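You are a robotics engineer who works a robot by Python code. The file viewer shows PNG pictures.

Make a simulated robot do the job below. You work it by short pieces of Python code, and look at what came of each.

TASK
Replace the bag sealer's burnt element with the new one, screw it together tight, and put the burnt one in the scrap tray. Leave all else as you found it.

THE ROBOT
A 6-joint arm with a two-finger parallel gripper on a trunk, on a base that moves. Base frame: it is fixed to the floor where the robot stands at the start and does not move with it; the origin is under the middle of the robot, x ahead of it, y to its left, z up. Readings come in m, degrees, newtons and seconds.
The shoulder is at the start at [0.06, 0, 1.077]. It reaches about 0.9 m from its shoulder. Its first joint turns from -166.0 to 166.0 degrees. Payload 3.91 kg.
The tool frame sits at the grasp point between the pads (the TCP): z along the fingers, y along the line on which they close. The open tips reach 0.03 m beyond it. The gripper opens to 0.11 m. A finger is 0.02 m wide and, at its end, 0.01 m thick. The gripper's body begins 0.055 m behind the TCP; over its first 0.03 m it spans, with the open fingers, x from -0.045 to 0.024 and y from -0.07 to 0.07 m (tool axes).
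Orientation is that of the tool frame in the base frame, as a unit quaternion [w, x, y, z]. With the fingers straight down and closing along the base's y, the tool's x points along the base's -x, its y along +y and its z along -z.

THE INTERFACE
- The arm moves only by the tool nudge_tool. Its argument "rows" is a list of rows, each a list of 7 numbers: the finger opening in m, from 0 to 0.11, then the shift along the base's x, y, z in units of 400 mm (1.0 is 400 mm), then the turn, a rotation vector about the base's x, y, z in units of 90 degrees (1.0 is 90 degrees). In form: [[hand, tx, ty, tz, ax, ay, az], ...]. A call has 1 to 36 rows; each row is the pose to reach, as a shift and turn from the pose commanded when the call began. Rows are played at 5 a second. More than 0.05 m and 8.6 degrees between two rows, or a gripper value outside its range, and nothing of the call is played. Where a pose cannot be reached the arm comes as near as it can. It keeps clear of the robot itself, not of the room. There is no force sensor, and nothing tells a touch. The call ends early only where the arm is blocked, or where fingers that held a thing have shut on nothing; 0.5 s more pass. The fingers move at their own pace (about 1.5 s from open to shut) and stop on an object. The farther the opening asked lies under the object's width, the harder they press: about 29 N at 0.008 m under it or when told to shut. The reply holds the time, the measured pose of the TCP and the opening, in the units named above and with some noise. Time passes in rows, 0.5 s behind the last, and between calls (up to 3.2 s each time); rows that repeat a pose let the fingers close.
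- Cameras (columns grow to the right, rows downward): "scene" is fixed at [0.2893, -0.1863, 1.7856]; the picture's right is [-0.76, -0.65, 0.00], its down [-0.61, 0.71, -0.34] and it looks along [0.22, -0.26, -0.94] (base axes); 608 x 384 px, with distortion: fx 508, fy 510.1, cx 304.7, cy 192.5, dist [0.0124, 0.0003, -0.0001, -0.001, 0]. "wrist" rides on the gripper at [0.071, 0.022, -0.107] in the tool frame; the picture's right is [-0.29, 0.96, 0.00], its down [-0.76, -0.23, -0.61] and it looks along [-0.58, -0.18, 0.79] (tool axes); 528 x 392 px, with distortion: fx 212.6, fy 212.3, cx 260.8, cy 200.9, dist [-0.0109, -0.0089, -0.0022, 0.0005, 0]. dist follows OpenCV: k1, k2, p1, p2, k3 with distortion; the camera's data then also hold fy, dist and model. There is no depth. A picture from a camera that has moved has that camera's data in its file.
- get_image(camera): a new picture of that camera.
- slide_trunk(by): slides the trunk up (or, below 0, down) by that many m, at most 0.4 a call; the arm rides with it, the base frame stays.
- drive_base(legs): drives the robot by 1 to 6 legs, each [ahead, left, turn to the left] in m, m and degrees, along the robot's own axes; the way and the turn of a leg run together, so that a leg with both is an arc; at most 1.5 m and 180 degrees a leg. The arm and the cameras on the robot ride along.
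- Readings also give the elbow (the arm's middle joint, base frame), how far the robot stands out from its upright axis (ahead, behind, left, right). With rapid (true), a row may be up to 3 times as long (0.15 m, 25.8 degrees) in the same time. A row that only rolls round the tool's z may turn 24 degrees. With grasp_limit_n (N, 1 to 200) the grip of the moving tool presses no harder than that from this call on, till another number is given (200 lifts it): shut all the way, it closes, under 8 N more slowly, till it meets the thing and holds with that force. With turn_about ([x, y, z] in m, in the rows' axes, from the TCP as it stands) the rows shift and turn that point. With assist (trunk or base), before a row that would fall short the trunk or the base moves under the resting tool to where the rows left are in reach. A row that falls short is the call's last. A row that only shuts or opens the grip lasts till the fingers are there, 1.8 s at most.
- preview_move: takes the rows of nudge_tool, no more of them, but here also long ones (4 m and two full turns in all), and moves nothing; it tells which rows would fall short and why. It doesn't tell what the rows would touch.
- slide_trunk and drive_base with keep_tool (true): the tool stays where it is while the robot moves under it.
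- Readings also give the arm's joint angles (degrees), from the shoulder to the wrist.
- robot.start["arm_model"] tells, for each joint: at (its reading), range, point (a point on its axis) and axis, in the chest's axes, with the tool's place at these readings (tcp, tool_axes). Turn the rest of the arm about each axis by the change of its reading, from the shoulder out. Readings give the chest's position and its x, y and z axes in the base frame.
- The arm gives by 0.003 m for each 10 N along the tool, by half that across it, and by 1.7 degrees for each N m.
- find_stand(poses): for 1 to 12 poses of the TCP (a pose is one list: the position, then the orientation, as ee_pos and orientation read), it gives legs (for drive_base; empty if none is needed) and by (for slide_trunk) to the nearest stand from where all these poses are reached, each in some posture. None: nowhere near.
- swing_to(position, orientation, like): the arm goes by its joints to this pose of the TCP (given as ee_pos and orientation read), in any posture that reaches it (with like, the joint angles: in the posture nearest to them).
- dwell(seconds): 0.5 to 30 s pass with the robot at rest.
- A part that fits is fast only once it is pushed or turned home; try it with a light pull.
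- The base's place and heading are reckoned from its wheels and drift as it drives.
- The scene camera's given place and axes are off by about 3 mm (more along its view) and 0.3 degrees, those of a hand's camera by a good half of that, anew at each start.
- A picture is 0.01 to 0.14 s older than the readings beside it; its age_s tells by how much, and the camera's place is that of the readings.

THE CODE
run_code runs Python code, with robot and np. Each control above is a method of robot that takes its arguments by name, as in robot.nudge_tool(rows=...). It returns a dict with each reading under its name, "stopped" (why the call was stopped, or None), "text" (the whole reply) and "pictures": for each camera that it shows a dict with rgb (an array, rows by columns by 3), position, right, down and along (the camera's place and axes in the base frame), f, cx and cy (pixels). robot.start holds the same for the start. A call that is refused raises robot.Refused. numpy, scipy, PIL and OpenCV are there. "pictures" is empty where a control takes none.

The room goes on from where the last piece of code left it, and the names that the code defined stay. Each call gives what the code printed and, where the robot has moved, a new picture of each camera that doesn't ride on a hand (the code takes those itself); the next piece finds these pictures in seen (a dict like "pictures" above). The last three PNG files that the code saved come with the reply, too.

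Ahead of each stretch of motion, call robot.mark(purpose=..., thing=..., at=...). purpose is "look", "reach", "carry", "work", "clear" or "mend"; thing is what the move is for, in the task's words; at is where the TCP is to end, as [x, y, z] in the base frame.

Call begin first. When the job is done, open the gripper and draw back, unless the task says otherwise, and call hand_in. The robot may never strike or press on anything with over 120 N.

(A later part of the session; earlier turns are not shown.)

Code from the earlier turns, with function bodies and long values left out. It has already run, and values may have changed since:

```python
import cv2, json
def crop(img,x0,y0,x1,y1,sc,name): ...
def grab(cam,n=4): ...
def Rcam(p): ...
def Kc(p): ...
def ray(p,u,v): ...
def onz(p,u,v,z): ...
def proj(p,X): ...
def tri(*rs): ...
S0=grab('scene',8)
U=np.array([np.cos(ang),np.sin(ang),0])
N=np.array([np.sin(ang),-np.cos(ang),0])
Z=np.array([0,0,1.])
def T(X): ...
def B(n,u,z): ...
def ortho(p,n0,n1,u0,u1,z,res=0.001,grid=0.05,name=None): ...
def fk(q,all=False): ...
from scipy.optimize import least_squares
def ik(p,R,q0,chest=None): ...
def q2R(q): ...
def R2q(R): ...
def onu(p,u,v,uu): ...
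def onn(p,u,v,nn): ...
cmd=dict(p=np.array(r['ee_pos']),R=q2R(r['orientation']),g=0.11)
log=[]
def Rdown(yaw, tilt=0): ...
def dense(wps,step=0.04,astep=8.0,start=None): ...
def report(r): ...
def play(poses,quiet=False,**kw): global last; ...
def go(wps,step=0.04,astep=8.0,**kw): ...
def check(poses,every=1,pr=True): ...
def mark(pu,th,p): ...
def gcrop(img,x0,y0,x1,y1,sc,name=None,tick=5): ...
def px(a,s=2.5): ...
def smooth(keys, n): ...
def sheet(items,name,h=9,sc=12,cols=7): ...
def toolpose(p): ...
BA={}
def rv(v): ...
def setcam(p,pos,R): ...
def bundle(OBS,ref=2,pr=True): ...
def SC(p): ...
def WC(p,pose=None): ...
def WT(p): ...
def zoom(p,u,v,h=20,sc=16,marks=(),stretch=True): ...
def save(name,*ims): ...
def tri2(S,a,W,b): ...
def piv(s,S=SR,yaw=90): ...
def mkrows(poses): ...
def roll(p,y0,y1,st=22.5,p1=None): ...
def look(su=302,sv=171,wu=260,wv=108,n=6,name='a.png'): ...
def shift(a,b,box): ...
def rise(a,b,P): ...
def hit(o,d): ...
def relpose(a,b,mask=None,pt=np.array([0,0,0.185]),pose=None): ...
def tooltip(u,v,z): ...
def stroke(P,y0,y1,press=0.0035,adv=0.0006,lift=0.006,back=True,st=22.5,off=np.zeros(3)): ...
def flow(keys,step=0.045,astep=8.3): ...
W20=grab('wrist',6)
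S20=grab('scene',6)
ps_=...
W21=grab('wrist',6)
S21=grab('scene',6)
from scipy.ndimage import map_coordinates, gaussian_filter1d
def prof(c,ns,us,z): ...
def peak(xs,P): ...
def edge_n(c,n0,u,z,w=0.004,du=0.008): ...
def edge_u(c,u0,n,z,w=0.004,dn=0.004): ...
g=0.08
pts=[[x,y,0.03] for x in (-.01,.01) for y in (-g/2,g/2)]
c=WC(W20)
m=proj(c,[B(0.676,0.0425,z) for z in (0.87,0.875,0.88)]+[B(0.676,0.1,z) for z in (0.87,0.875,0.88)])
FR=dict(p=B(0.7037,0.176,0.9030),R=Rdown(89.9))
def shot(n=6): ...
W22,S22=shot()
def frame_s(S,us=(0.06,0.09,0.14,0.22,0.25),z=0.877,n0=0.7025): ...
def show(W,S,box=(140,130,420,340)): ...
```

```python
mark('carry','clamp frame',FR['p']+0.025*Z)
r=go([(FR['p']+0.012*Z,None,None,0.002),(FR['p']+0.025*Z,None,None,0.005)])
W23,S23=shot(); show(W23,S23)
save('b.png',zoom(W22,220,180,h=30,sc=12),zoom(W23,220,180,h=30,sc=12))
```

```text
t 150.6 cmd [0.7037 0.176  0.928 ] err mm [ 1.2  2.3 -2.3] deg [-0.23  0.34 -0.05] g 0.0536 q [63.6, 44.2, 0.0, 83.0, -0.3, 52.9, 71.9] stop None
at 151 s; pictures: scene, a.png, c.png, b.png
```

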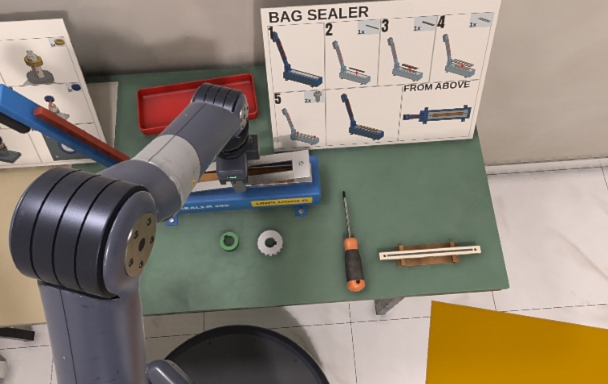

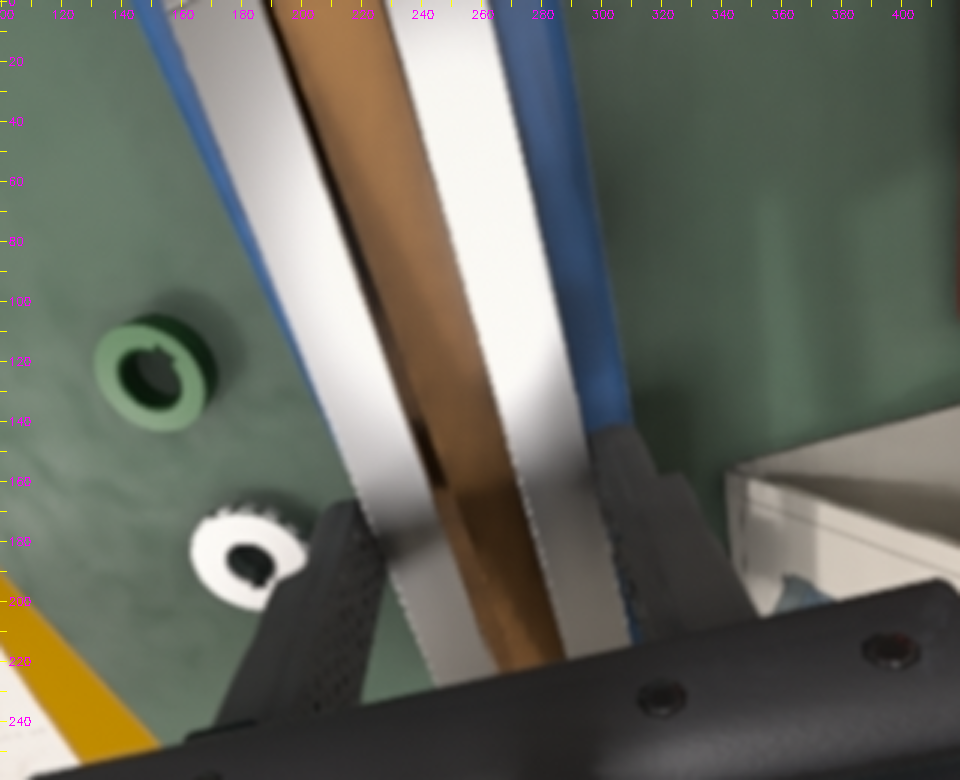

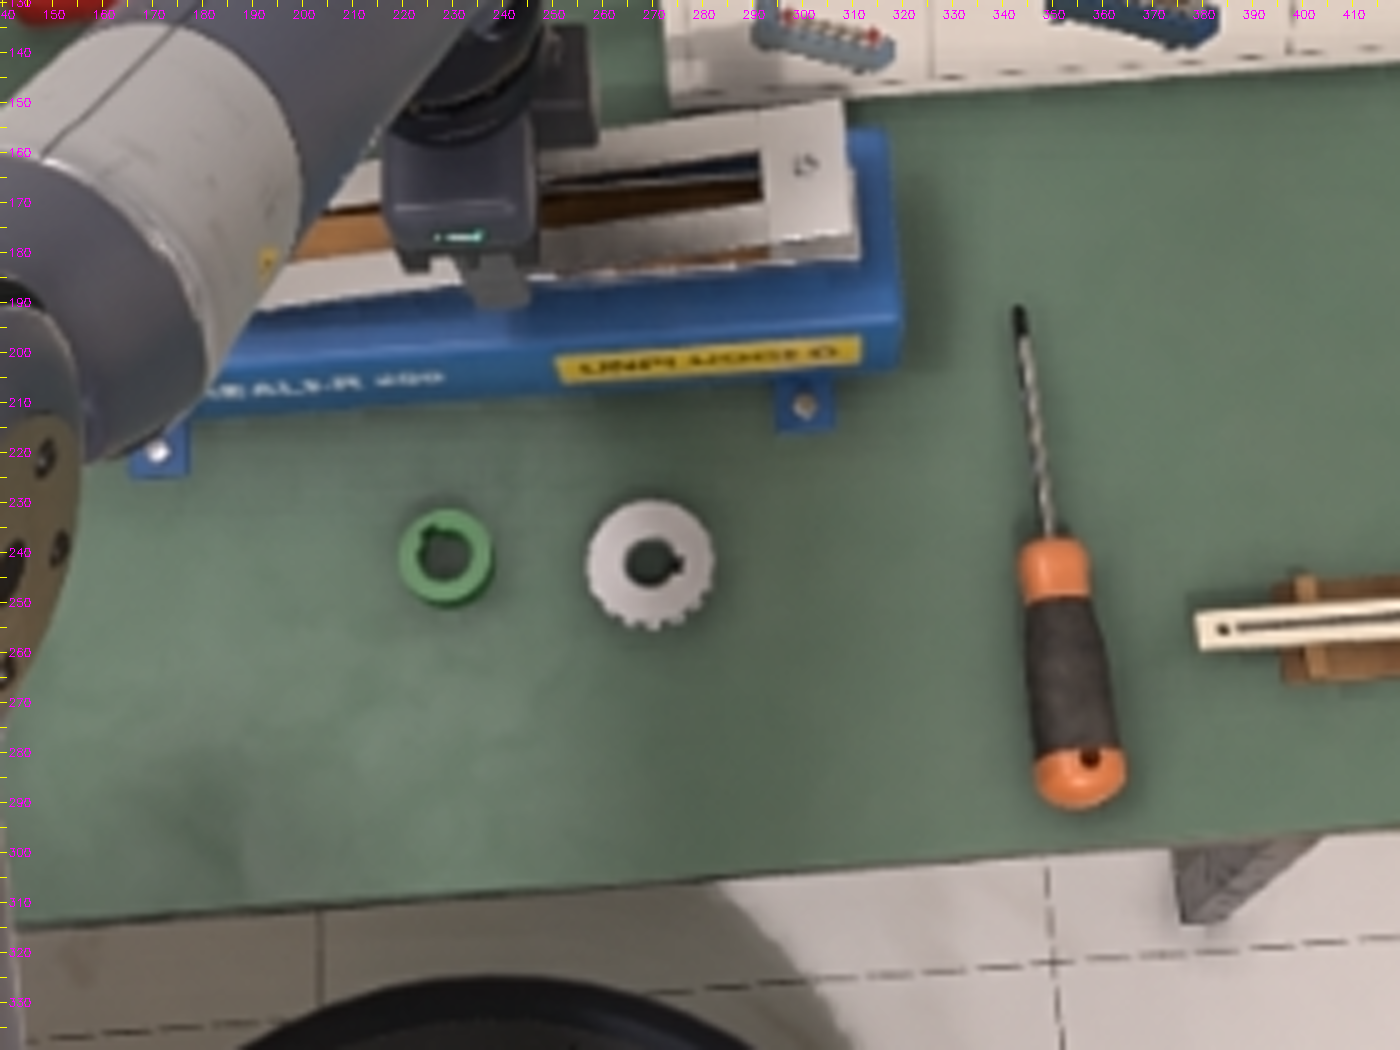

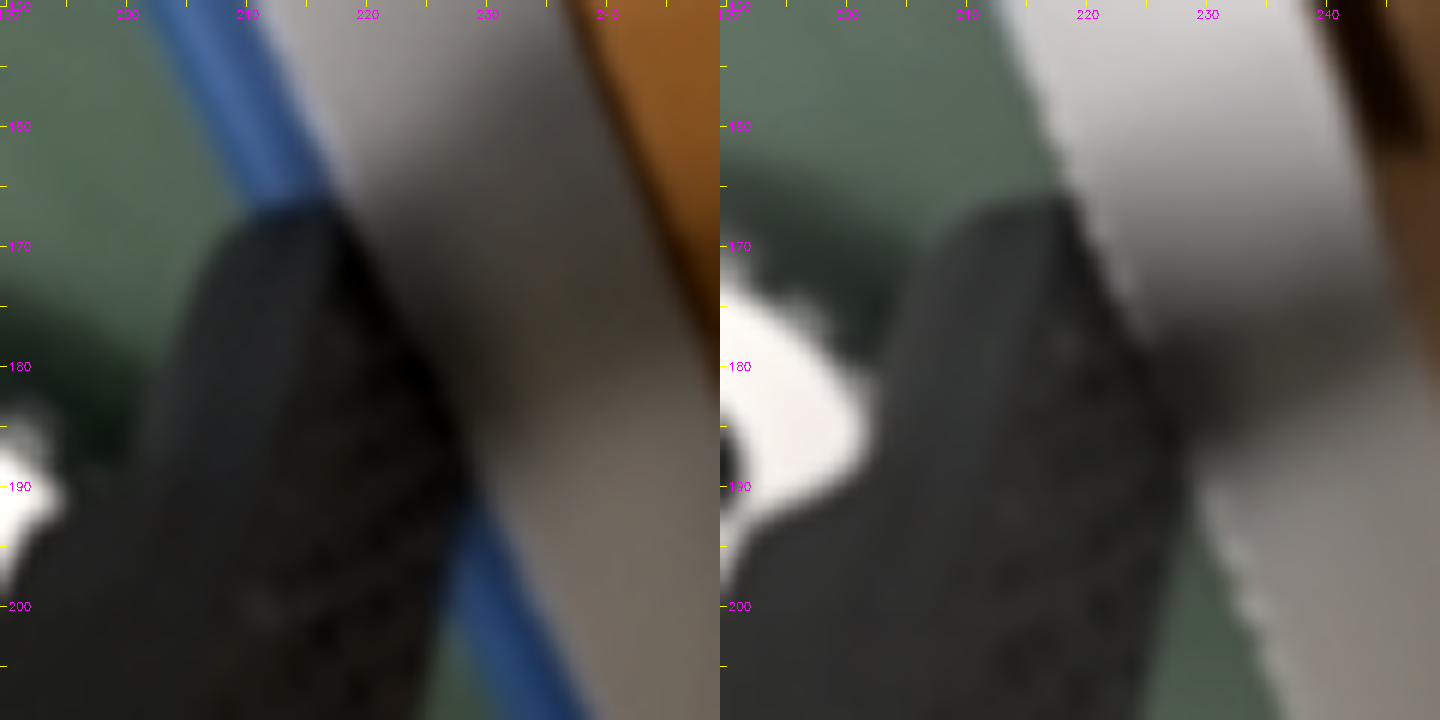

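```python
M2=np.full((392,528),255,np.uint8)
cv2.fillPoly(M2,[np.array([[20,392],[70,295],[105,250],[140,235],[185,200],[200,160],[212,158],[140,0],[272,0],[300,132],[345,130],[345,160],[390,190],[420,183],[470,235],[528,320],[528,392]])],0)
def warp_to(a,pa,pb):
    # picture a as it would look from tool pose pb, by the box model
    ca=WC(a,pa); cb=WC(a,pb); vs,us=np.mgrid[0:392:4,0:528:4]; X=[]
    for u,v in zip(us.ravel(),vs.ravel()):
        o,d=ray(cb,u,v); t,nm=hit(o,d); X.append(o+min(t,5)*d)
    return X
def relpose2(a,b,mask,pt=np.array([0,0,0.03])):
    A=cv2.cvtColor(a['rgb'],cv2.COLOR_RGB2GRAY); Bm=cv2.cvtColor(b['rgb'],cv2.COLOR_RGB2GRAY)
    def nm_(I):
        I=np.log(I.astype(np.float32)+10); return np.clip(128+150*(I-cv2.GaussianBlur(I,(0,0),6)),0,255).astype(np.uint8)
    A,Bm=nm_(A),nm_(Bm)
    f=cv2.goodFeaturesToTrack(A,200,0.03,5,mask=mask)[:,0]; ca=WC(a,a['cmd']); X=[];F=[]
    for p in f:
        o,d=ray(ca,*p); t,nm=hit(o,d)
        if nm:
            Y=o+t*d
            for k in ('green','white'):
                Y2=onz(ca,*p,BA['L'][k][2]-0.001)
                if np.linalg.norm(Y2-BA['L'][k])<0.03: Y=Y2
            X.append(Y);F.append(p)
    X=np.array(X);F=np.array(F,np.float32); g0=proj(WC(b,b['cmd']),X).astype(np.float32)
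    g,st,er=cv2.calcOpticalFlowPyrLK(A,Bm,F[:,None],g0[:,None].copy(),winSize=(11,11),maxLevel=1,criteria=(3,60,0.001),flags=cv2.OPTFLOW_USE_INITIAL_FLOW)
    g=g[:,0]; ok=(st[:,0]>0)&(g[:,0]>5)&(g[:,0]<522)&(g[:,1]>5)&(g[:,1]<386); ok[ok]&=mask[g[ok,1].astype(int),g[ok,0].astype(int)]>0; X=X[ok];uv=g[ok]
    t0,R0=b['cmd']; c=t0+R0@pt
    def fn(x):
        Rr=rv(np.radians(x[3:])); return np.r_[(proj(WC(b,(c+x[:3]/1e3+Rr@(t0-c),Rr@R0)),X)-uv).ravel()]
    s=least_squares(fn,np.zeros(6),loss='soft_l1',f_scale=0.5); s=least_squares(fn,s.x,loss='cauchy',f_scale=0.2)
    return np.round(T(s.x[:3]),2),np.round(T(s.x[3:]),2),len(X),round(float(np.median(np.abs(s.fun))),3)
print(relpose2(W22,W23,M2),relpose2(W21,W23,M2),relpose2(W21,W22,M2),sep='\n')
for l in log[-3:]:
    q,_=ik(l[0]['p'],l[0]['R'],l[1]['joint angles']); print(np.round(np.array(l[1]['joint angles'])-q,2), T(fk(l[1]['joint angles'])[0]-l[0]['p']))
print([T(toolpose(W)[0]-W['cmd'][0]) for W in (W21,W22,W23)])
gcrop(W23['rgb'],130,0,300,100,8,'a.png'); gcrop(S23['rgb'],170,140,330,200,9,'b.png')
```

```text
(array([ 0.02,  1.07, -1.21]), array([-0.32, -0.24,  0.  ]), 27, 0.18)
(array([-0.83,  0.94, -3.88]), array([-0.37,  0.43,  0.3 ]), 34, 0.269)
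(array([-2.62,  0.42, -3.15]), array([-0.58,  0.29,  0.47]), 28, 0.525)
[ 0.08 -0.32  0.    0.43 -0.03 -0.48  0.08] [-0.2052 -0.2853 -1.0756]
[ 0.03 -0.08  0.    0.09 -0.03  0.12 -0.07] [-0.2051 -0.2849 -1.0759]
[-0.07  0.13  0.    0.1  -0.33 -0.1   0.33] [-0.205  -0.2849 -1.0778]
[array([-0.0015, -0.0003, -0.0005]), array([-0.0015, -0.0001, -0.0004]), array([-0.0001,  0.0009, -0.0015])]
at 151 s; pictures: a.png, b.png
```

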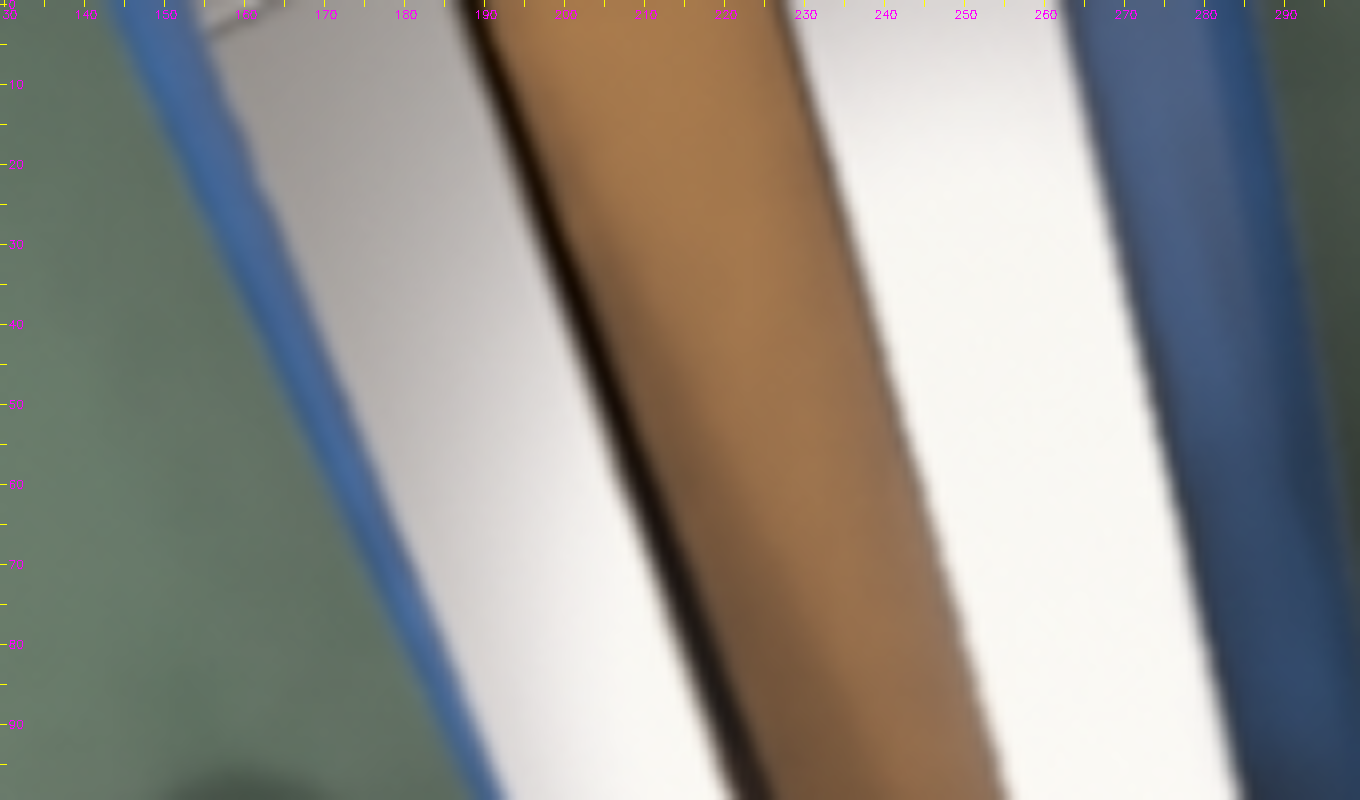

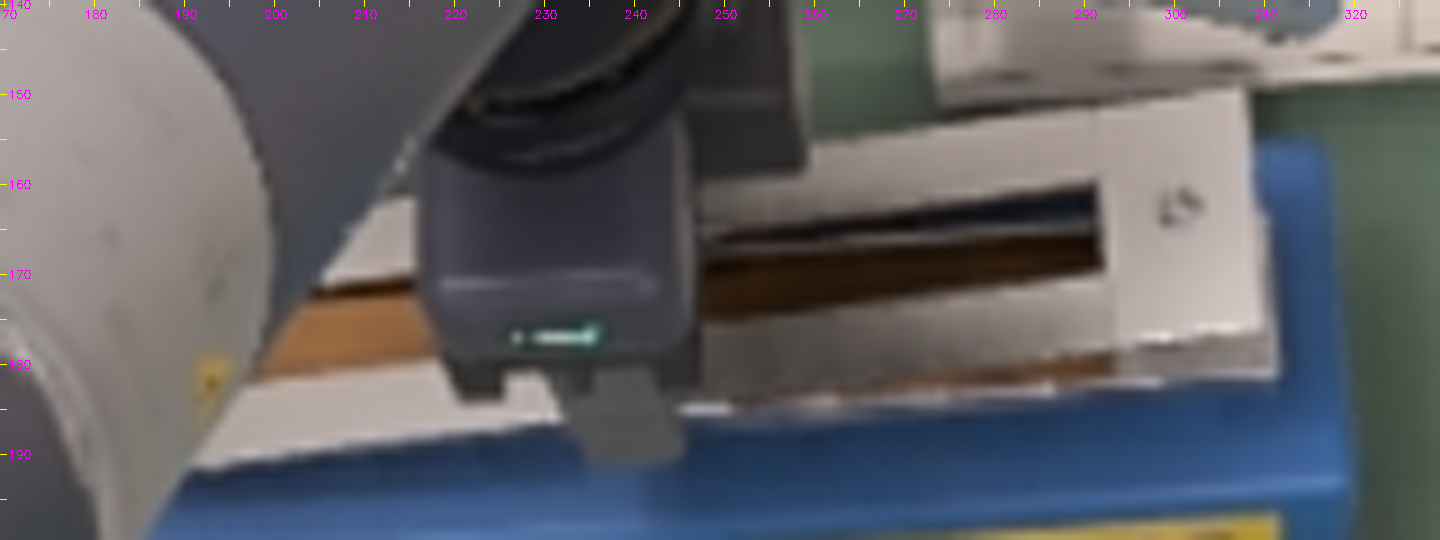

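```python
c=SC(S23)
print(T(onn(c,307.6,149.4,0.7292)),T(onn(c,309.3,176.0,0.6742)),T(onn(c,260,155.2,0.7294)),T(onn(c,213,161.7,0.7297)),T(onn(c,195,191.0,0.6747)),T(onn(c,225,187.0,0.6745)))
c=WC(W23)
def fz(c,u,zs,w=0.0551):
    out=[]
    for z in zs: a=edge_n(c,0.676,u,z,du=.002);b=edge_n(c,0.731,u,z,du=.002); out.append((z,round(b-a,4),round((a+b)/2,4)))
    return out
for u,z in((0.265,0.885),(0.23,0.892),(0.195,0.898),(0.15,0.905)): print(u,fz(c,u,(z-.003,z,z+.003)))
c=WC(W22)
for u in (0.24,0.2,0.15): print(u,fz(c,u,(0.874,0.877)))
```

```text
[0.7292 0.0458 0.9185] [0.6742 0.0469 0.9235] [0.7294 0.1354 0.9067] [0.7297 0.2261 0.891 ] [0.6747 0.2611 0.8867] [0.6745 0.2035 0.8971]
0.265 [(0.882, 0.0562, 0.7042), (0.885, 0.0551, 0.7047), (0.888, 0.0541, 0.7052)]
0.23 [(0.889, 0.0553, 0.7039), (0.892, 0.0542, 0.7043), (0.895, 0.053, 0.7047)]
0.195 [(0.895, 0.0554, 0.7036), (0.898, 0.0543, 0.7042), (0.901, 0.0532, 0.7046)]
0.15 [(0.902, 0.056, 0.7033), (0.905, 0.0549, 0.7038), (0.908, 0.0536, 0.7043)]
0.24 [(0.874, 0.0555, 0.7023), (0.877, 0.0542, 0.7028)]
0.2 [(0.874, 0.0556, 0.7021), (0.877, 0.0545, 0.7026)]
0.15 [(0.874, 0.0559, 0.702), (0.877, 0.0546, 0.7024)]
at 151 s; pictures: none, as the robot has not moved
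```

```python
mark('mend','clamp frame',FR['p']+0.001*Z)
r=go([(FR['p']+0.010*Z,None,None,0.004),(FR['p']+0.001*Z,None,None,0.002)])
W24,S24=shot(); print(frame_s(S24)); show(W24,S24,(170,130,370,230))
```

```text
t 152.6 cmd [0.7037 0.176  0.904 ] err mm [-0.8  0.5  0.5] deg [0.15 0.06 0.06] g 0.0536 q [63.8, 46.6, 0.0, 83.4, 0.1, 50.0, 71.4] stop None
([0.7016, 0.7019, 0.7021, 0.7016, 0.703], 0.0414)
at 153 s; pictures: scene, a.png, c.png
```

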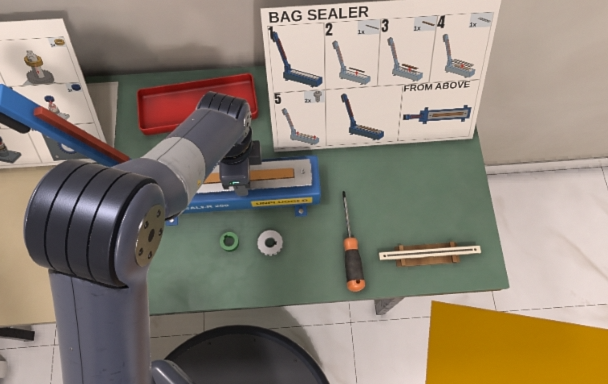

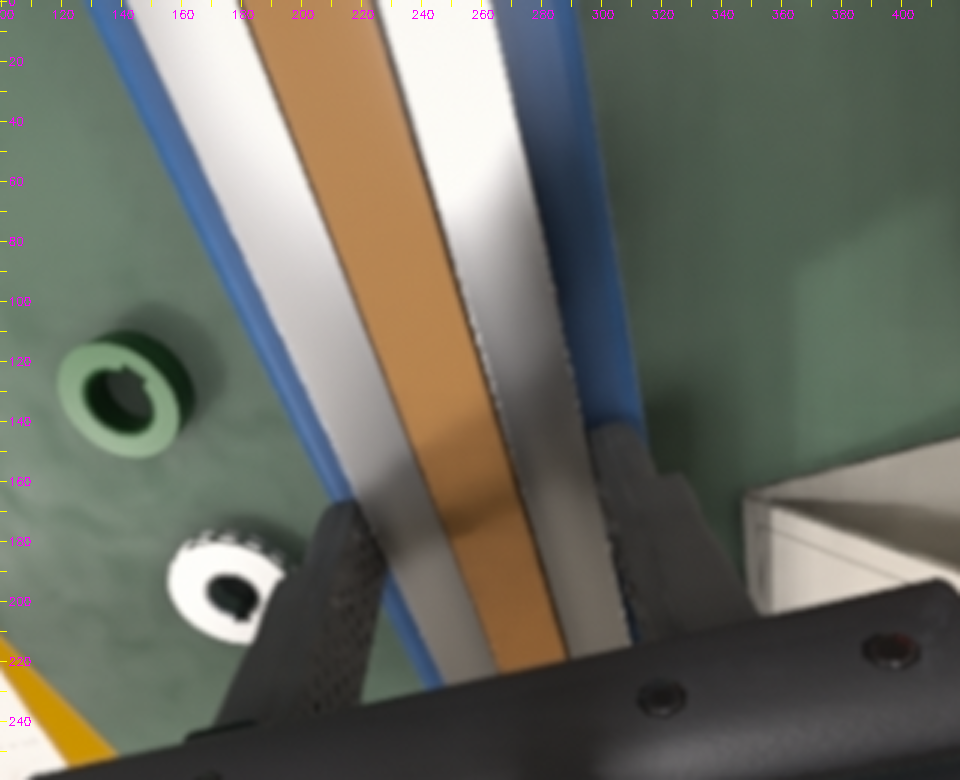

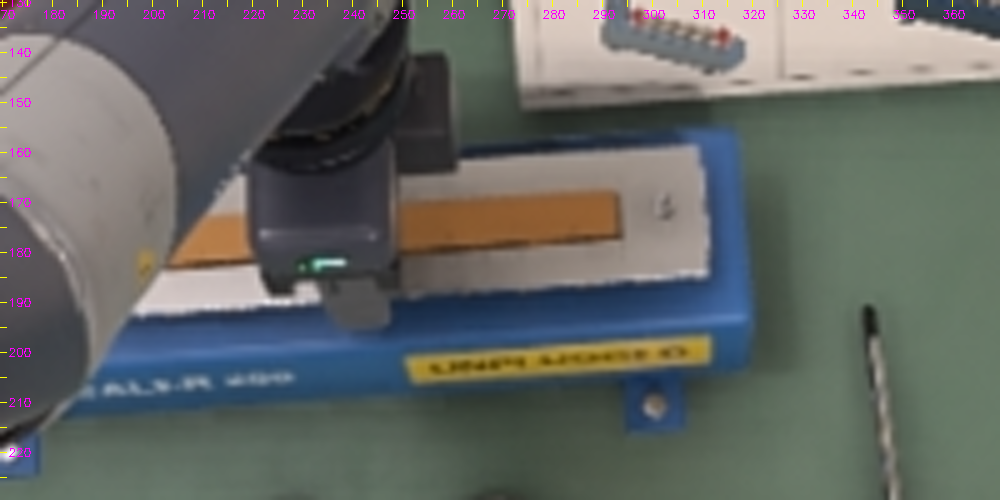

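```python
ps_=[(cmd['p'],cmd['R'],0.066)]+flow([(0.7037,0.176,0.904,89.9,0,0.066),(0.7037,0.176,0.93,92,0,0.066),(0.704,0.205,0.94,185,0,0.04),(0.7043,0.26,0.935,225,0,0.026),(0.7043,0.288,0.926,235,0,0.022)],step=0.02)
check(ps_,6)
mark('mend','left screw',B(0.7043,0.294,0.910))
r=play(ps_); W25,S25=shot(); show(W25,S25,(100,110,340,230))
c=WC(W25,W25['cmd']); m=proj(c,BA['L']['scrLu']); save('b.png',zoom(W25,*m[0],h=35,sc=12,marks=m))
```

```text
0 [64. 47.  0. 83.  0. 50. 72.] 0.0 elb [0.478 0.251 1.348] wr [0.704 0.176 1.109]
6 [63. 43.  0. 83.  0. 54. 32.] 0.0 elb [0.461 0.261 1.364] wr [0.704 0.183 1.143]
12 [ 61.  42.   0.  84.   0.  54. -15.] 0.0 elb [0.46  0.27  1.367] wr [0.704 0.202 1.145]
18 [ 53.  41.   0.  87.   0.  51. -56.] 0.0 elb [0.462 0.301 1.37 ] wr [0.704 0.27  1.138]
19 [ 50.  42.   0.  88.   0.  50. -60.] 0.0 elb [0.466 0.309 1.368] wr [0.704 0.288 1.131]
t 157.2 cmd [0.7043 0.288  0.926 ] err mm [-0.1 -0.4 -0.3] deg [-0.12  0.4   0.05] g 0.0219 q [50.3, 41.7, 0.0, 87.8, -0.1, 50.7, -60.0] stop None
at 157 s; pictures: scene, a.png, c.png, b.png
```

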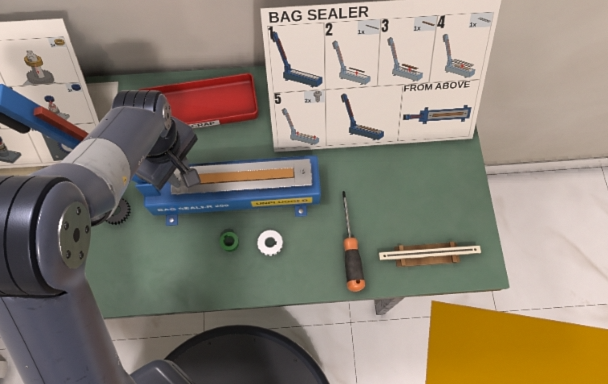

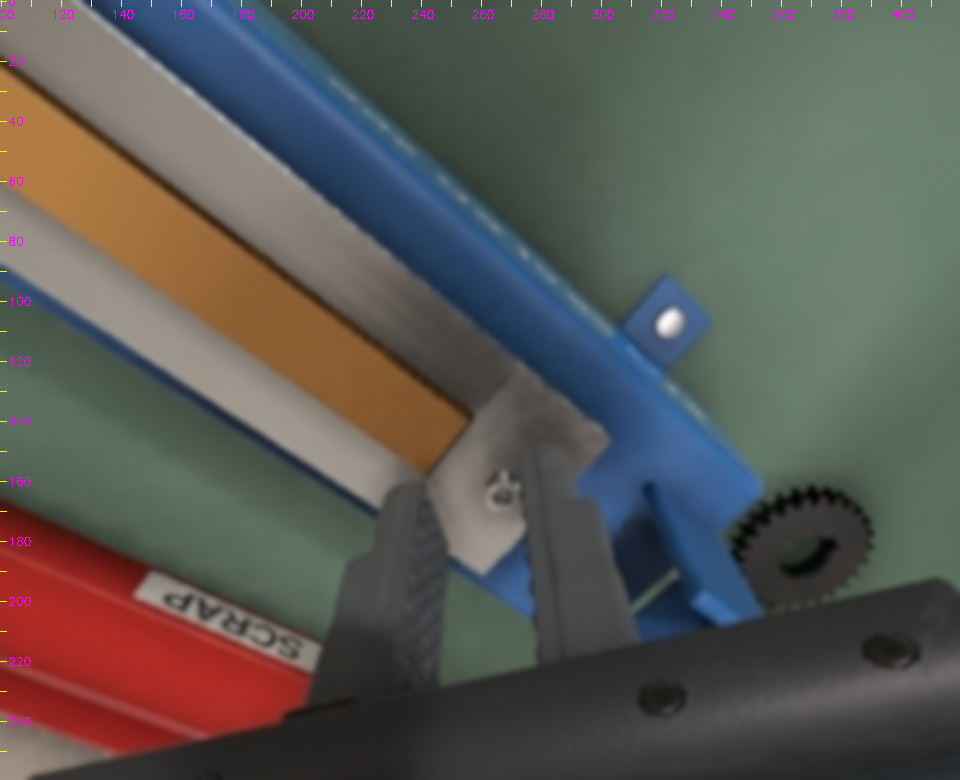

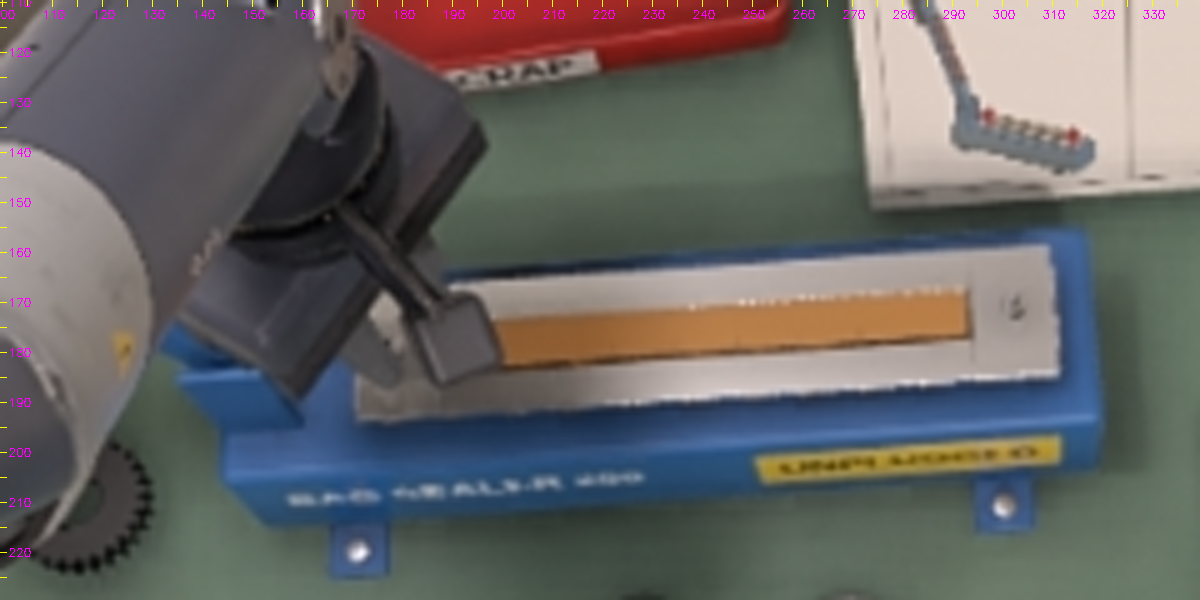

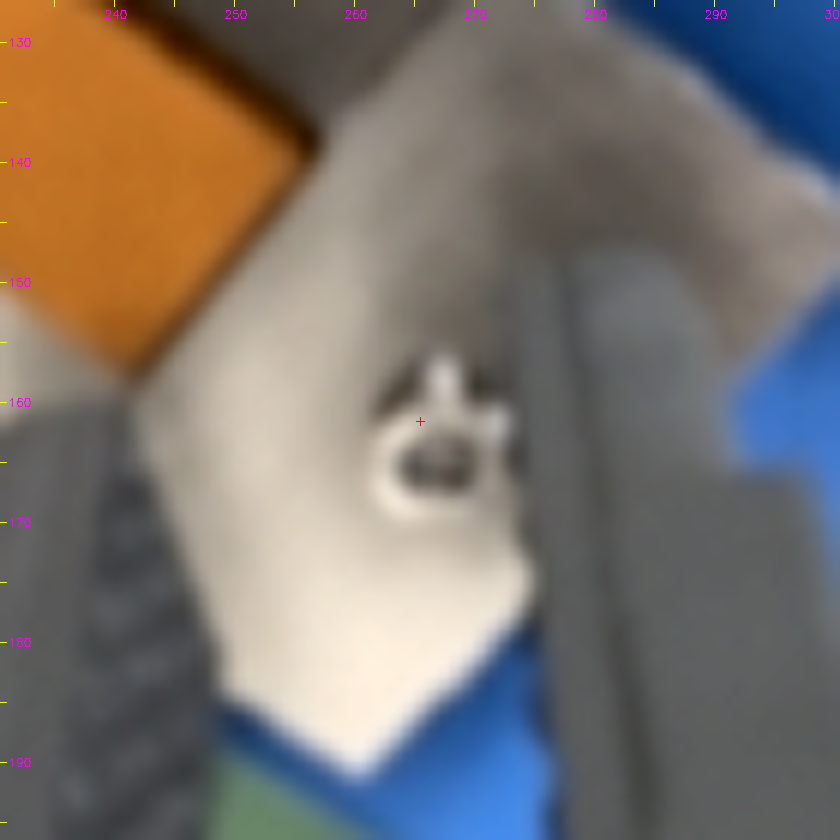

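```python
for c in (WC(W25,W25['cmd']),WC(W25)):
    print(T(onz(c,266.9,164.9,0.8845)),T(onz(c,267.2,163.3,0.8825)),'corner',T(onz(c,260.5,192,0.876)),'strip',T(onz(c,257.3,139,0.88)),T(onz(c,242,158.7,0.88)))
    print([(edge_n(c,0.676,u,0.876),edge_n(c,0.732,u,0.876)) for u in (0.19,0.22,0.255)])
    print(T(onz(c,322.3,107,0.8038)),T(BA['L']['footL']))
g=0.022; pts=[[x,y,0.03] for x in (-.01,.01) for y in (-g/2,g/2)]; print(proj(WT(W21),pts))
print(frame_s(S25))
```

```text
[0.7046 0.2958 0.8845] [0.7041 0.2958 0.8825] corner [0.7328 0.3116 0.876 ] strip [0.6941 0.2782 0.88  ] [0.7143 0.2785 0.88  ]
[(0.6767, 0.7321), (0.6768, 0.7323), (0.6769, 0.7325)]
[0.6505 0.3272 0.8038] [0.6476 0.3254 0.804 ]
[0.7031 0.2948 0.8845] [0.7027 0.2948 0.8825] corner [0.7311 0.3104 0.876 ] strip [0.6926 0.2773 0.88  ] [0.7127 0.2775 0.88  ]
[(0.6751, 0.7303), (0.6753, 0.7306), (0.6755, 0.7308)]
[0.6489 0.3263 0.8038] [0.6476 0.3254 0.804 ]
[[249.2286 181.1357]
 [277.2583 173.8407]
 [240.1611 158.1601]
 [270.1866 149.6785]]
([0.7017, 0.7021, 0.7022, 0.7026, 0.7023], 0.0415)
at 157 s; pictures: none, as the robot has not moved
```

```python
HL=B(0.7044,0.2950,0.910)
r=go([(HL+0.008*Z,None,0.02,0.01),(HL,None,0.018,0.004),(None,None,0.0)],grasp_limit_n=15)
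W26,S26=shot()
mark('mend','left screw',HL+0.002*Z)
r=play([(HL+0.002*min(1,i/7)*Z,Rdown(235+70*i/9),0.0) for i in range(1,10)])
W27,S27=shot()
save('a.png',zoom(W26,260,165,h=35,sc=11),zoom(W27,260,165,h=35,sc=11))
print([T(toolpose(W)[0]-W['cmd'][0]) for W in (W25,W26,W27)])
```

```text
t 159.3 cmd [0.7044 0.295  0.91  ] err mm [-0.1  0.6  0.2] deg [-0.12  0.4  -0.07] g 0.0082 q [49.4, 43.5, 0.0, 88.2, -0.1, 48.5, -59.0] stop None
t 161.5 cmd [0.7044 0.295  0.912 ] err mm [ 0.4  1.1 -1. ] deg [-0.19  0.48  0.06] g 0.0082 q [49.3, 43.4, 0.0, 88.1, -0.3, 49.0, -129.0] stop None
[array([-0.0011, -0.0007, -0.0005]), array([-0.0001, -0.0008, -0.0004]), array([-0.0009,  0.0004, -0.0001])]
at 161 s; pictures: scene, a.png
```

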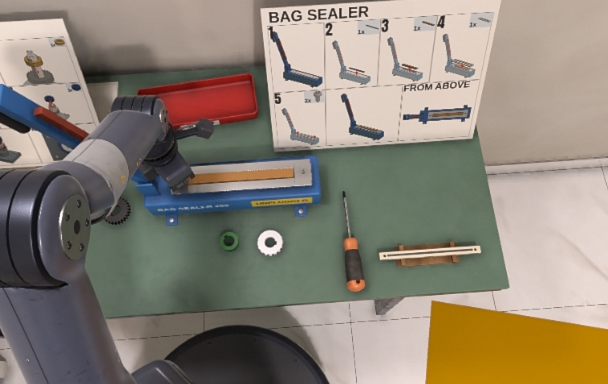

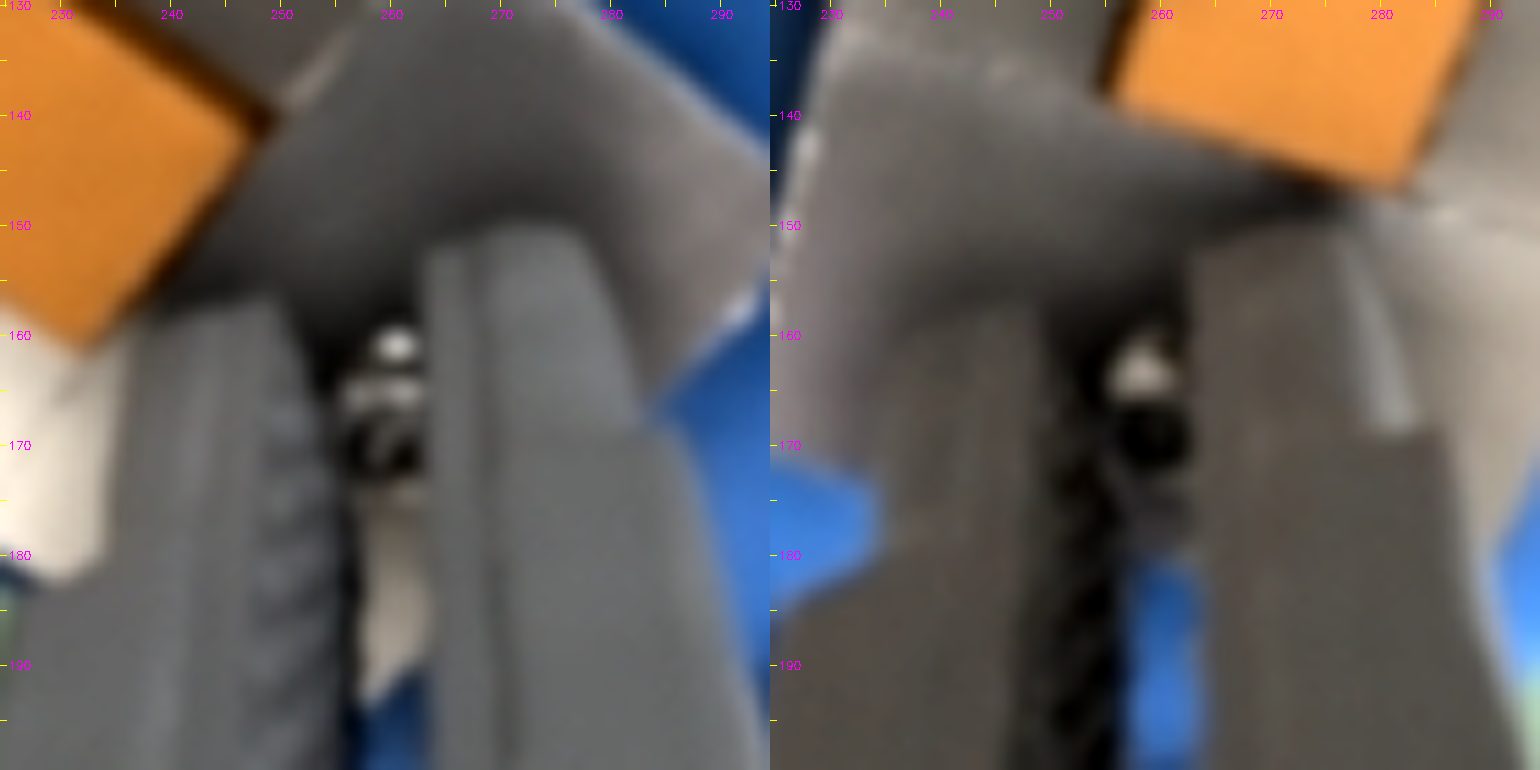

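```python
r=play([(HL+0.003*Z,Rdown(305),0.0)])
W28,S28=shot()
for nm,b in dict(screw=(253,158,266,176),strip=(250,110,295,143),left=(215,120,240,160),far=(300,10,380,70)).items():
    try: print(nm,shift(W27,W28,b))
    except Exception as e: print(nm,'x')
M3=np.full((392,528),255,np.uint8)
cv2.fillPoly(M3,[np.array([[20,392],[70,295],[105,250],[190,225],[215,175],[230,150],[285,140],[305,170],[315,205],[420,183],[470,235],[528,320],[528,392]])],0)
print(relpose(W27,W28,M3,pt=np.array([0,0,.03])))
save('a.png',zoom(W27,260,165,h=35,sc=11),zoom(W28,260,165,h=35,sc=11)); gcrop(W28['rgb'],0,0,528,300,2.5,'b.png',tick=10)
```

```text
t 161.8 cmd [0.7044 0.295  0.913 ] err mm [ 0.5  1.2 -1.6] deg [-0.19  0.48 -0.01] g 0.0082 q [49.3, 43.3, 0.0, 88.1, -0.3, 49.0, -128.9] stop None
screw [-0.0041  0.0843  0.997 ]
strip [-0.0828 -0.6251  0.9941]
left [0.0006 0.0219 0.9954]
far [-0.6973  0.2321  0.9982]
(array([ 0.  , -0.06,  0.44]), array([ 0.03,  0.  , -0.11]), 84, 0.06)
at 162 s; pictures: scene, a.png, b.png
```

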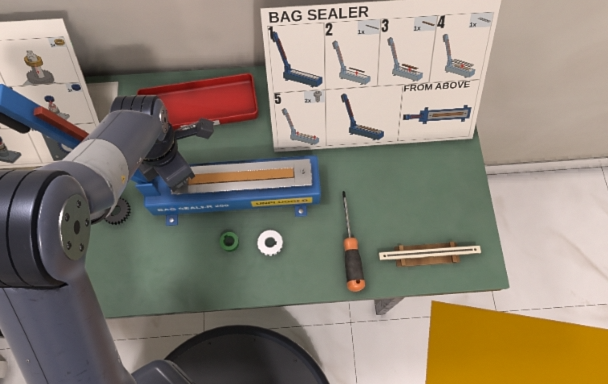

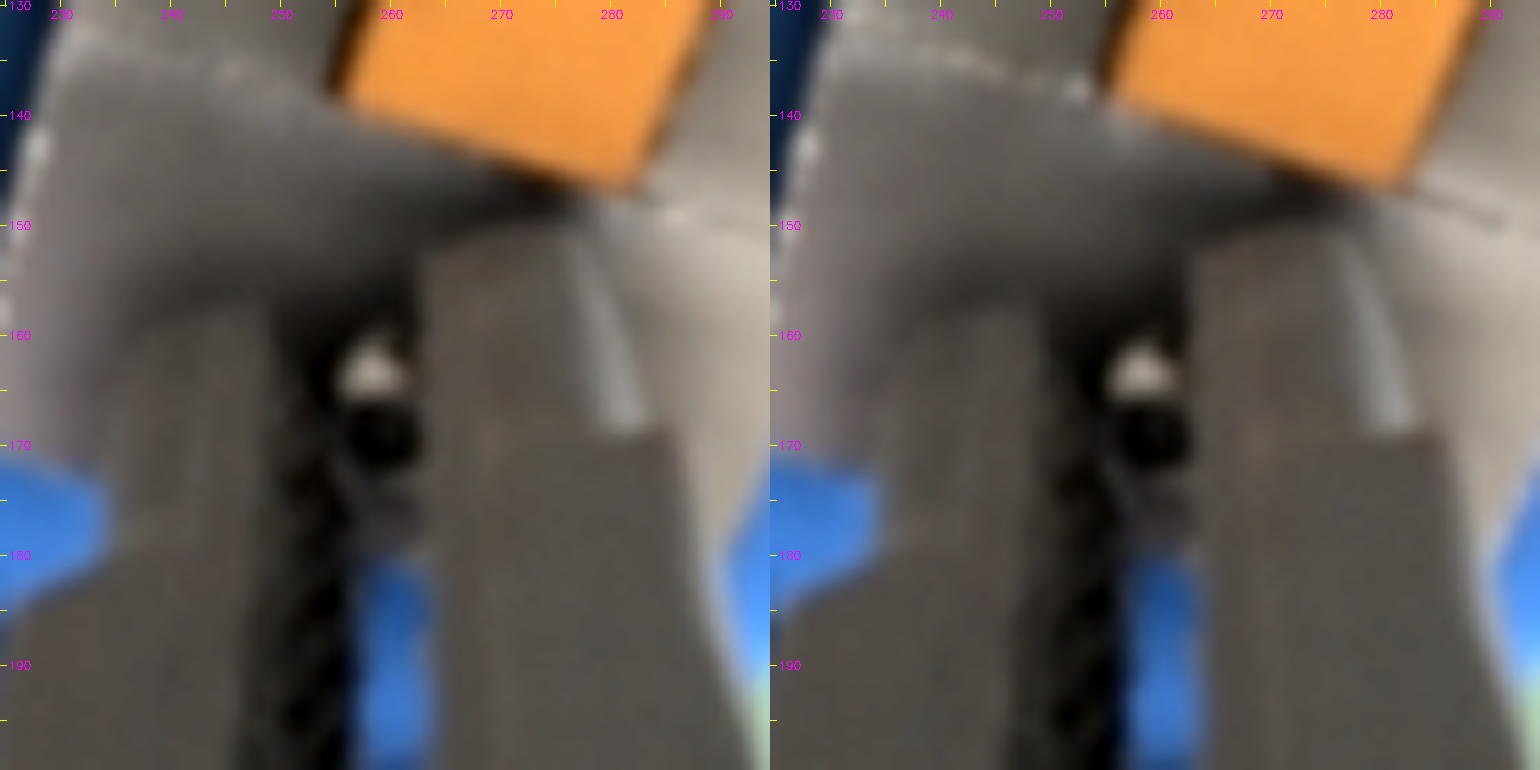

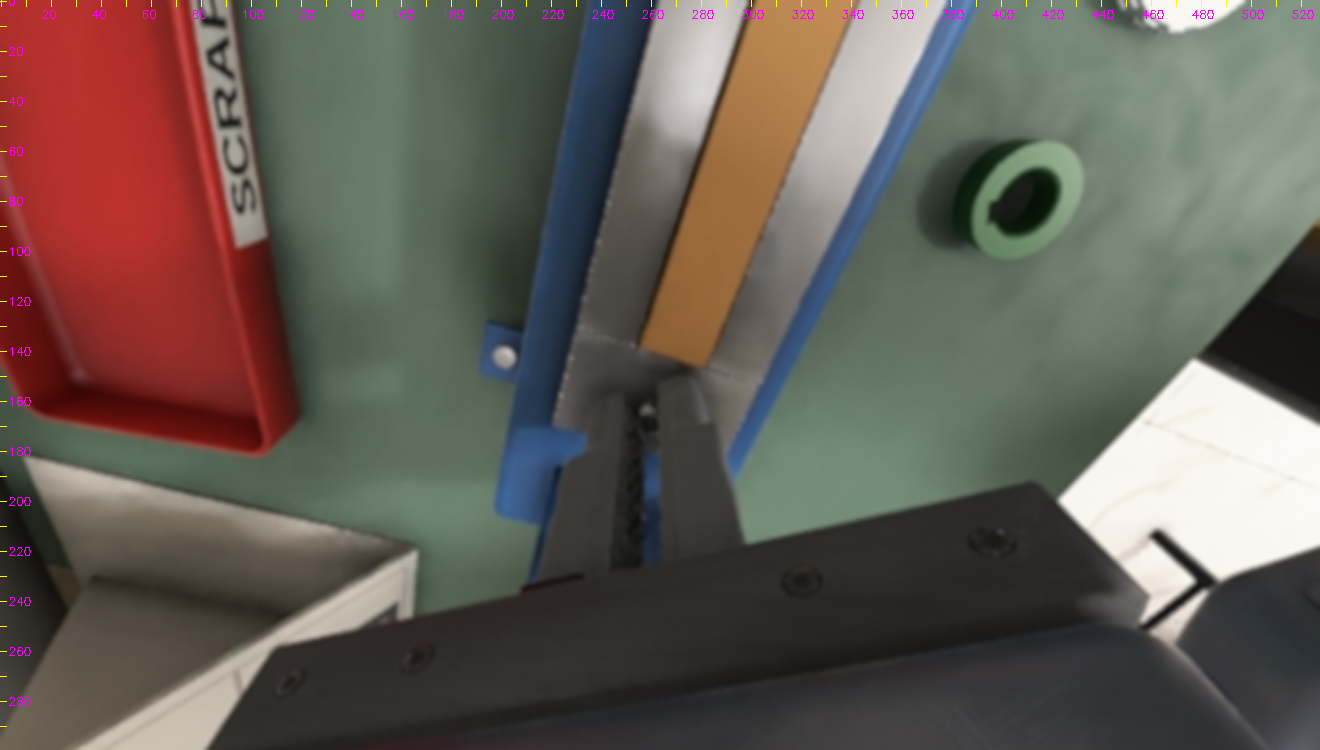

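```python
W29,S29=shot(); print(relpose(W27,W29,M3,pt=np.array([0,0,.03])), T(toolpose(W29)[0]-cmd['p']))
def fw(W,us,z=0.876,n0=0.7045):
    c=WC(W,W['cmd']); return [(round(edge_n(c,n0+.0275,u,z)-edge_n(c,n0-.0275,u,z),4),round((edge_n(c,n0+.0275,u,z)+edge_n(c,n0-.0275,u,z))/2,4)) for u in us]
for W in (W25,W26,W27,W29): print(fw(W,(0.225,0.24,0.255)))
def blob(p,u,v,h=6,dark=False):
    I=p['rgb'].astype(float).mean(2); 
    for _ in range(2):
        x0,y0=int(round(u))-h,int(round(v))-h; P=I[y0:y0+2*h+1,x0:x0+2*h+1]; P=-P if dark else P
        bg=np.median(np.r_[P[0],P[-1],P[:,0],P[:,-1]]); w=np.clip((P-bg)/(P.max()-bg)-0.25,0,0.3); yy,xx=np.mgrid[0:2*h+1,0:2*h+1]
        u,v=x0+(w*xx).sum()/w.sum(),y0+(w*yy).sum()/w.sum()
    return u,v
print(frame_s(S25),frame_s(S26),frame_s(S27),frame_s(S29),sep='\n')
print(rise(S26,S27,HL),rise(S27,S29,HL))
```

```text
(array([ 0.01, -0.06,  0.43]), array([ 0.03,  0.  , -0.11]), 84, 0.061) [-0.0009  0.0004 -0.0007]
[(0.0556, 0.7046), (0.0554, 0.7047), (0.0556, 0.7047)]
[(0.0555, 0.7046), (0.0554, 0.7046), (0.0555, 0.7046)]
[(0.055, 0.7029), (0.0551, 0.703), (0.0552, 0.7032)]
[(0.0553, 0.7029), (0.0554, 0.7031), (0.0554, 0.7032)]
([0.7017, 0.7021, 0.7022, 0.7026, 0.7023], 0.0415)
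([0.7017, 0.7021, 0.7022, 0.7026, 0.7022], 0.0415)
([0.7017, 0.7021, 0.7022, 0.7026, 0.7026], 0.0415)
([0.7017, 0.7021, 0.7022, 0.7026, 0.7026], 0.0415)
[(2.66, -0.84, 0.979), (2.69, -2.55, 0.781), None] [(0.44, -0.11, 0.997), (0.43, -0.08, 0.996), (1.16, -0.09, 0.969)]
at 162 s; pictures: none, as the robot has not moved
```

```python
for W,uv in ((W25,(266.9,165.2)),(W26,(259.8,170.0)),(W27,(259.3,168.8)),(W29,(259.3,168.9))):
    c=WC(W,W['cmd']); ue=edge_u(c,0.278,0.7035,0.88,w=.0025,dn=.005); nc=np.mean([x[1] for x in fw(W,(0.24,0.255))])
    print(ue,nc,[np.round((T(onz(c,*uv,z))-[nc,ue,0])[:2]*1e3,1) for z in (0.883,0.8845,0.886,0.8875)])
save('a.png',zoom(W26,260,165,h=14,sc=24),zoom(W29,260,165,h=14,sc=24))
```

```text
0.2789 0.7047 [array([ 0.7, 17.6]), array([ 0.1, 17.1]), array([-0.5, 16.6]), array([-1.1, 16. ])]
0.2776 0.7046 [array([ 0.7, 18.6]), array([-0. , 18.1]), array([-0.7, 17.6]), array([-1.3, 17.1])]
0.2771 0.7031000000000001 [array([ 0.7, 19.4]), array([ 1. , 18.6]), array([ 1.2, 17.8]), array([ 1.5, 17. ])]
0.2773 0.7031499999999999 [array([ 0.5, 19.8]), array([ 0.7, 19. ]), array([ 1. , 18.2]), array([ 1.2, 17.4])]
at 162 s; pictures: a.png
```

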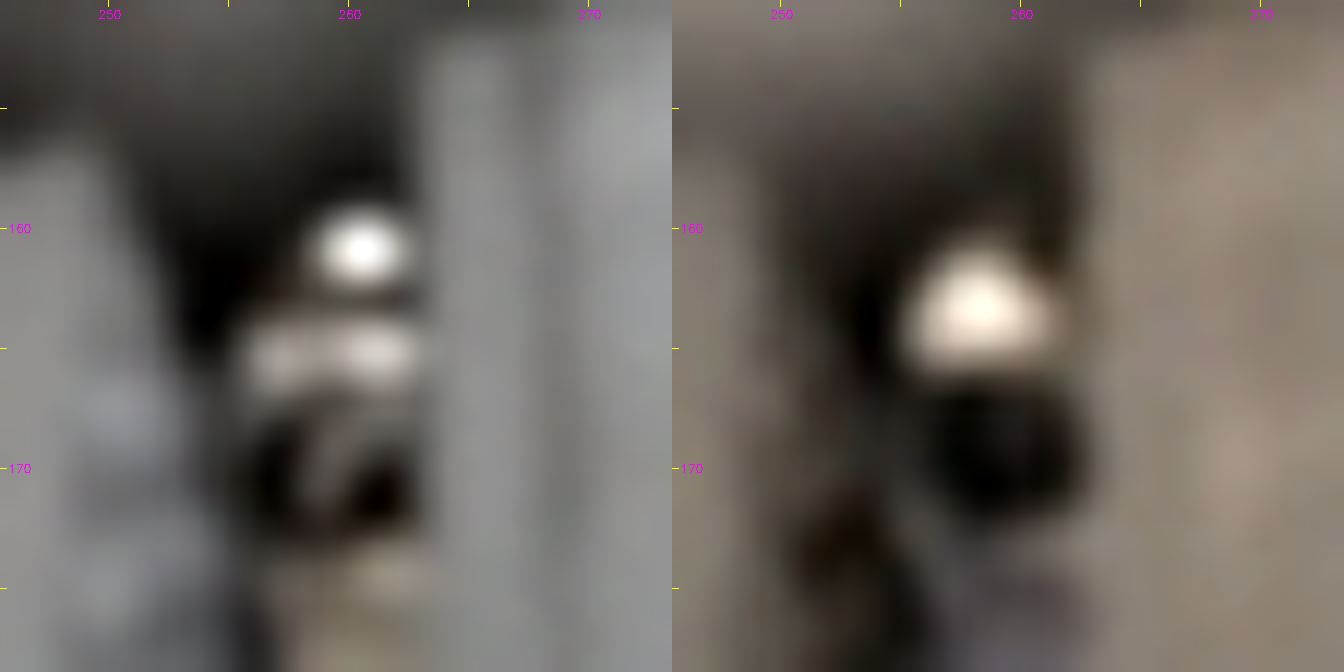

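```python
r=play([(HL+0.002*Z,Rdown(305.5),0.0),(HL+0.001*Z,Rdown(306),0.0),(HL+0.0005*Z,Rdown(306.5),0.0)])
W30,S30=shot(); print(relpose(W29,W30,M3,pt=np.array([0,0,.03])), shift(W29,W30,(253,158,266,176)))
save('a.png',zoom(W29,260,165,h=25,sc=14),zoom(W30,260,165,h=25,sc=14))
```

```text
t 162.8 cmd [0.7044 0.295  0.9105] err mm [-0.3  2.2 -0.9] deg [-0.31  0.48  0.12] g 0.0082 q [49.3, 43.5, 0.0, 88.1, -0.4, 48.8, -130.4] stop None
(array([-0.14, -0.01, -1.61]), array([ 0.03, -0.1 ,  1.57]), 74, 0.165) [-0.1657  0.0255  0.9637]
at 163 s; pictures: scene, a.png
```

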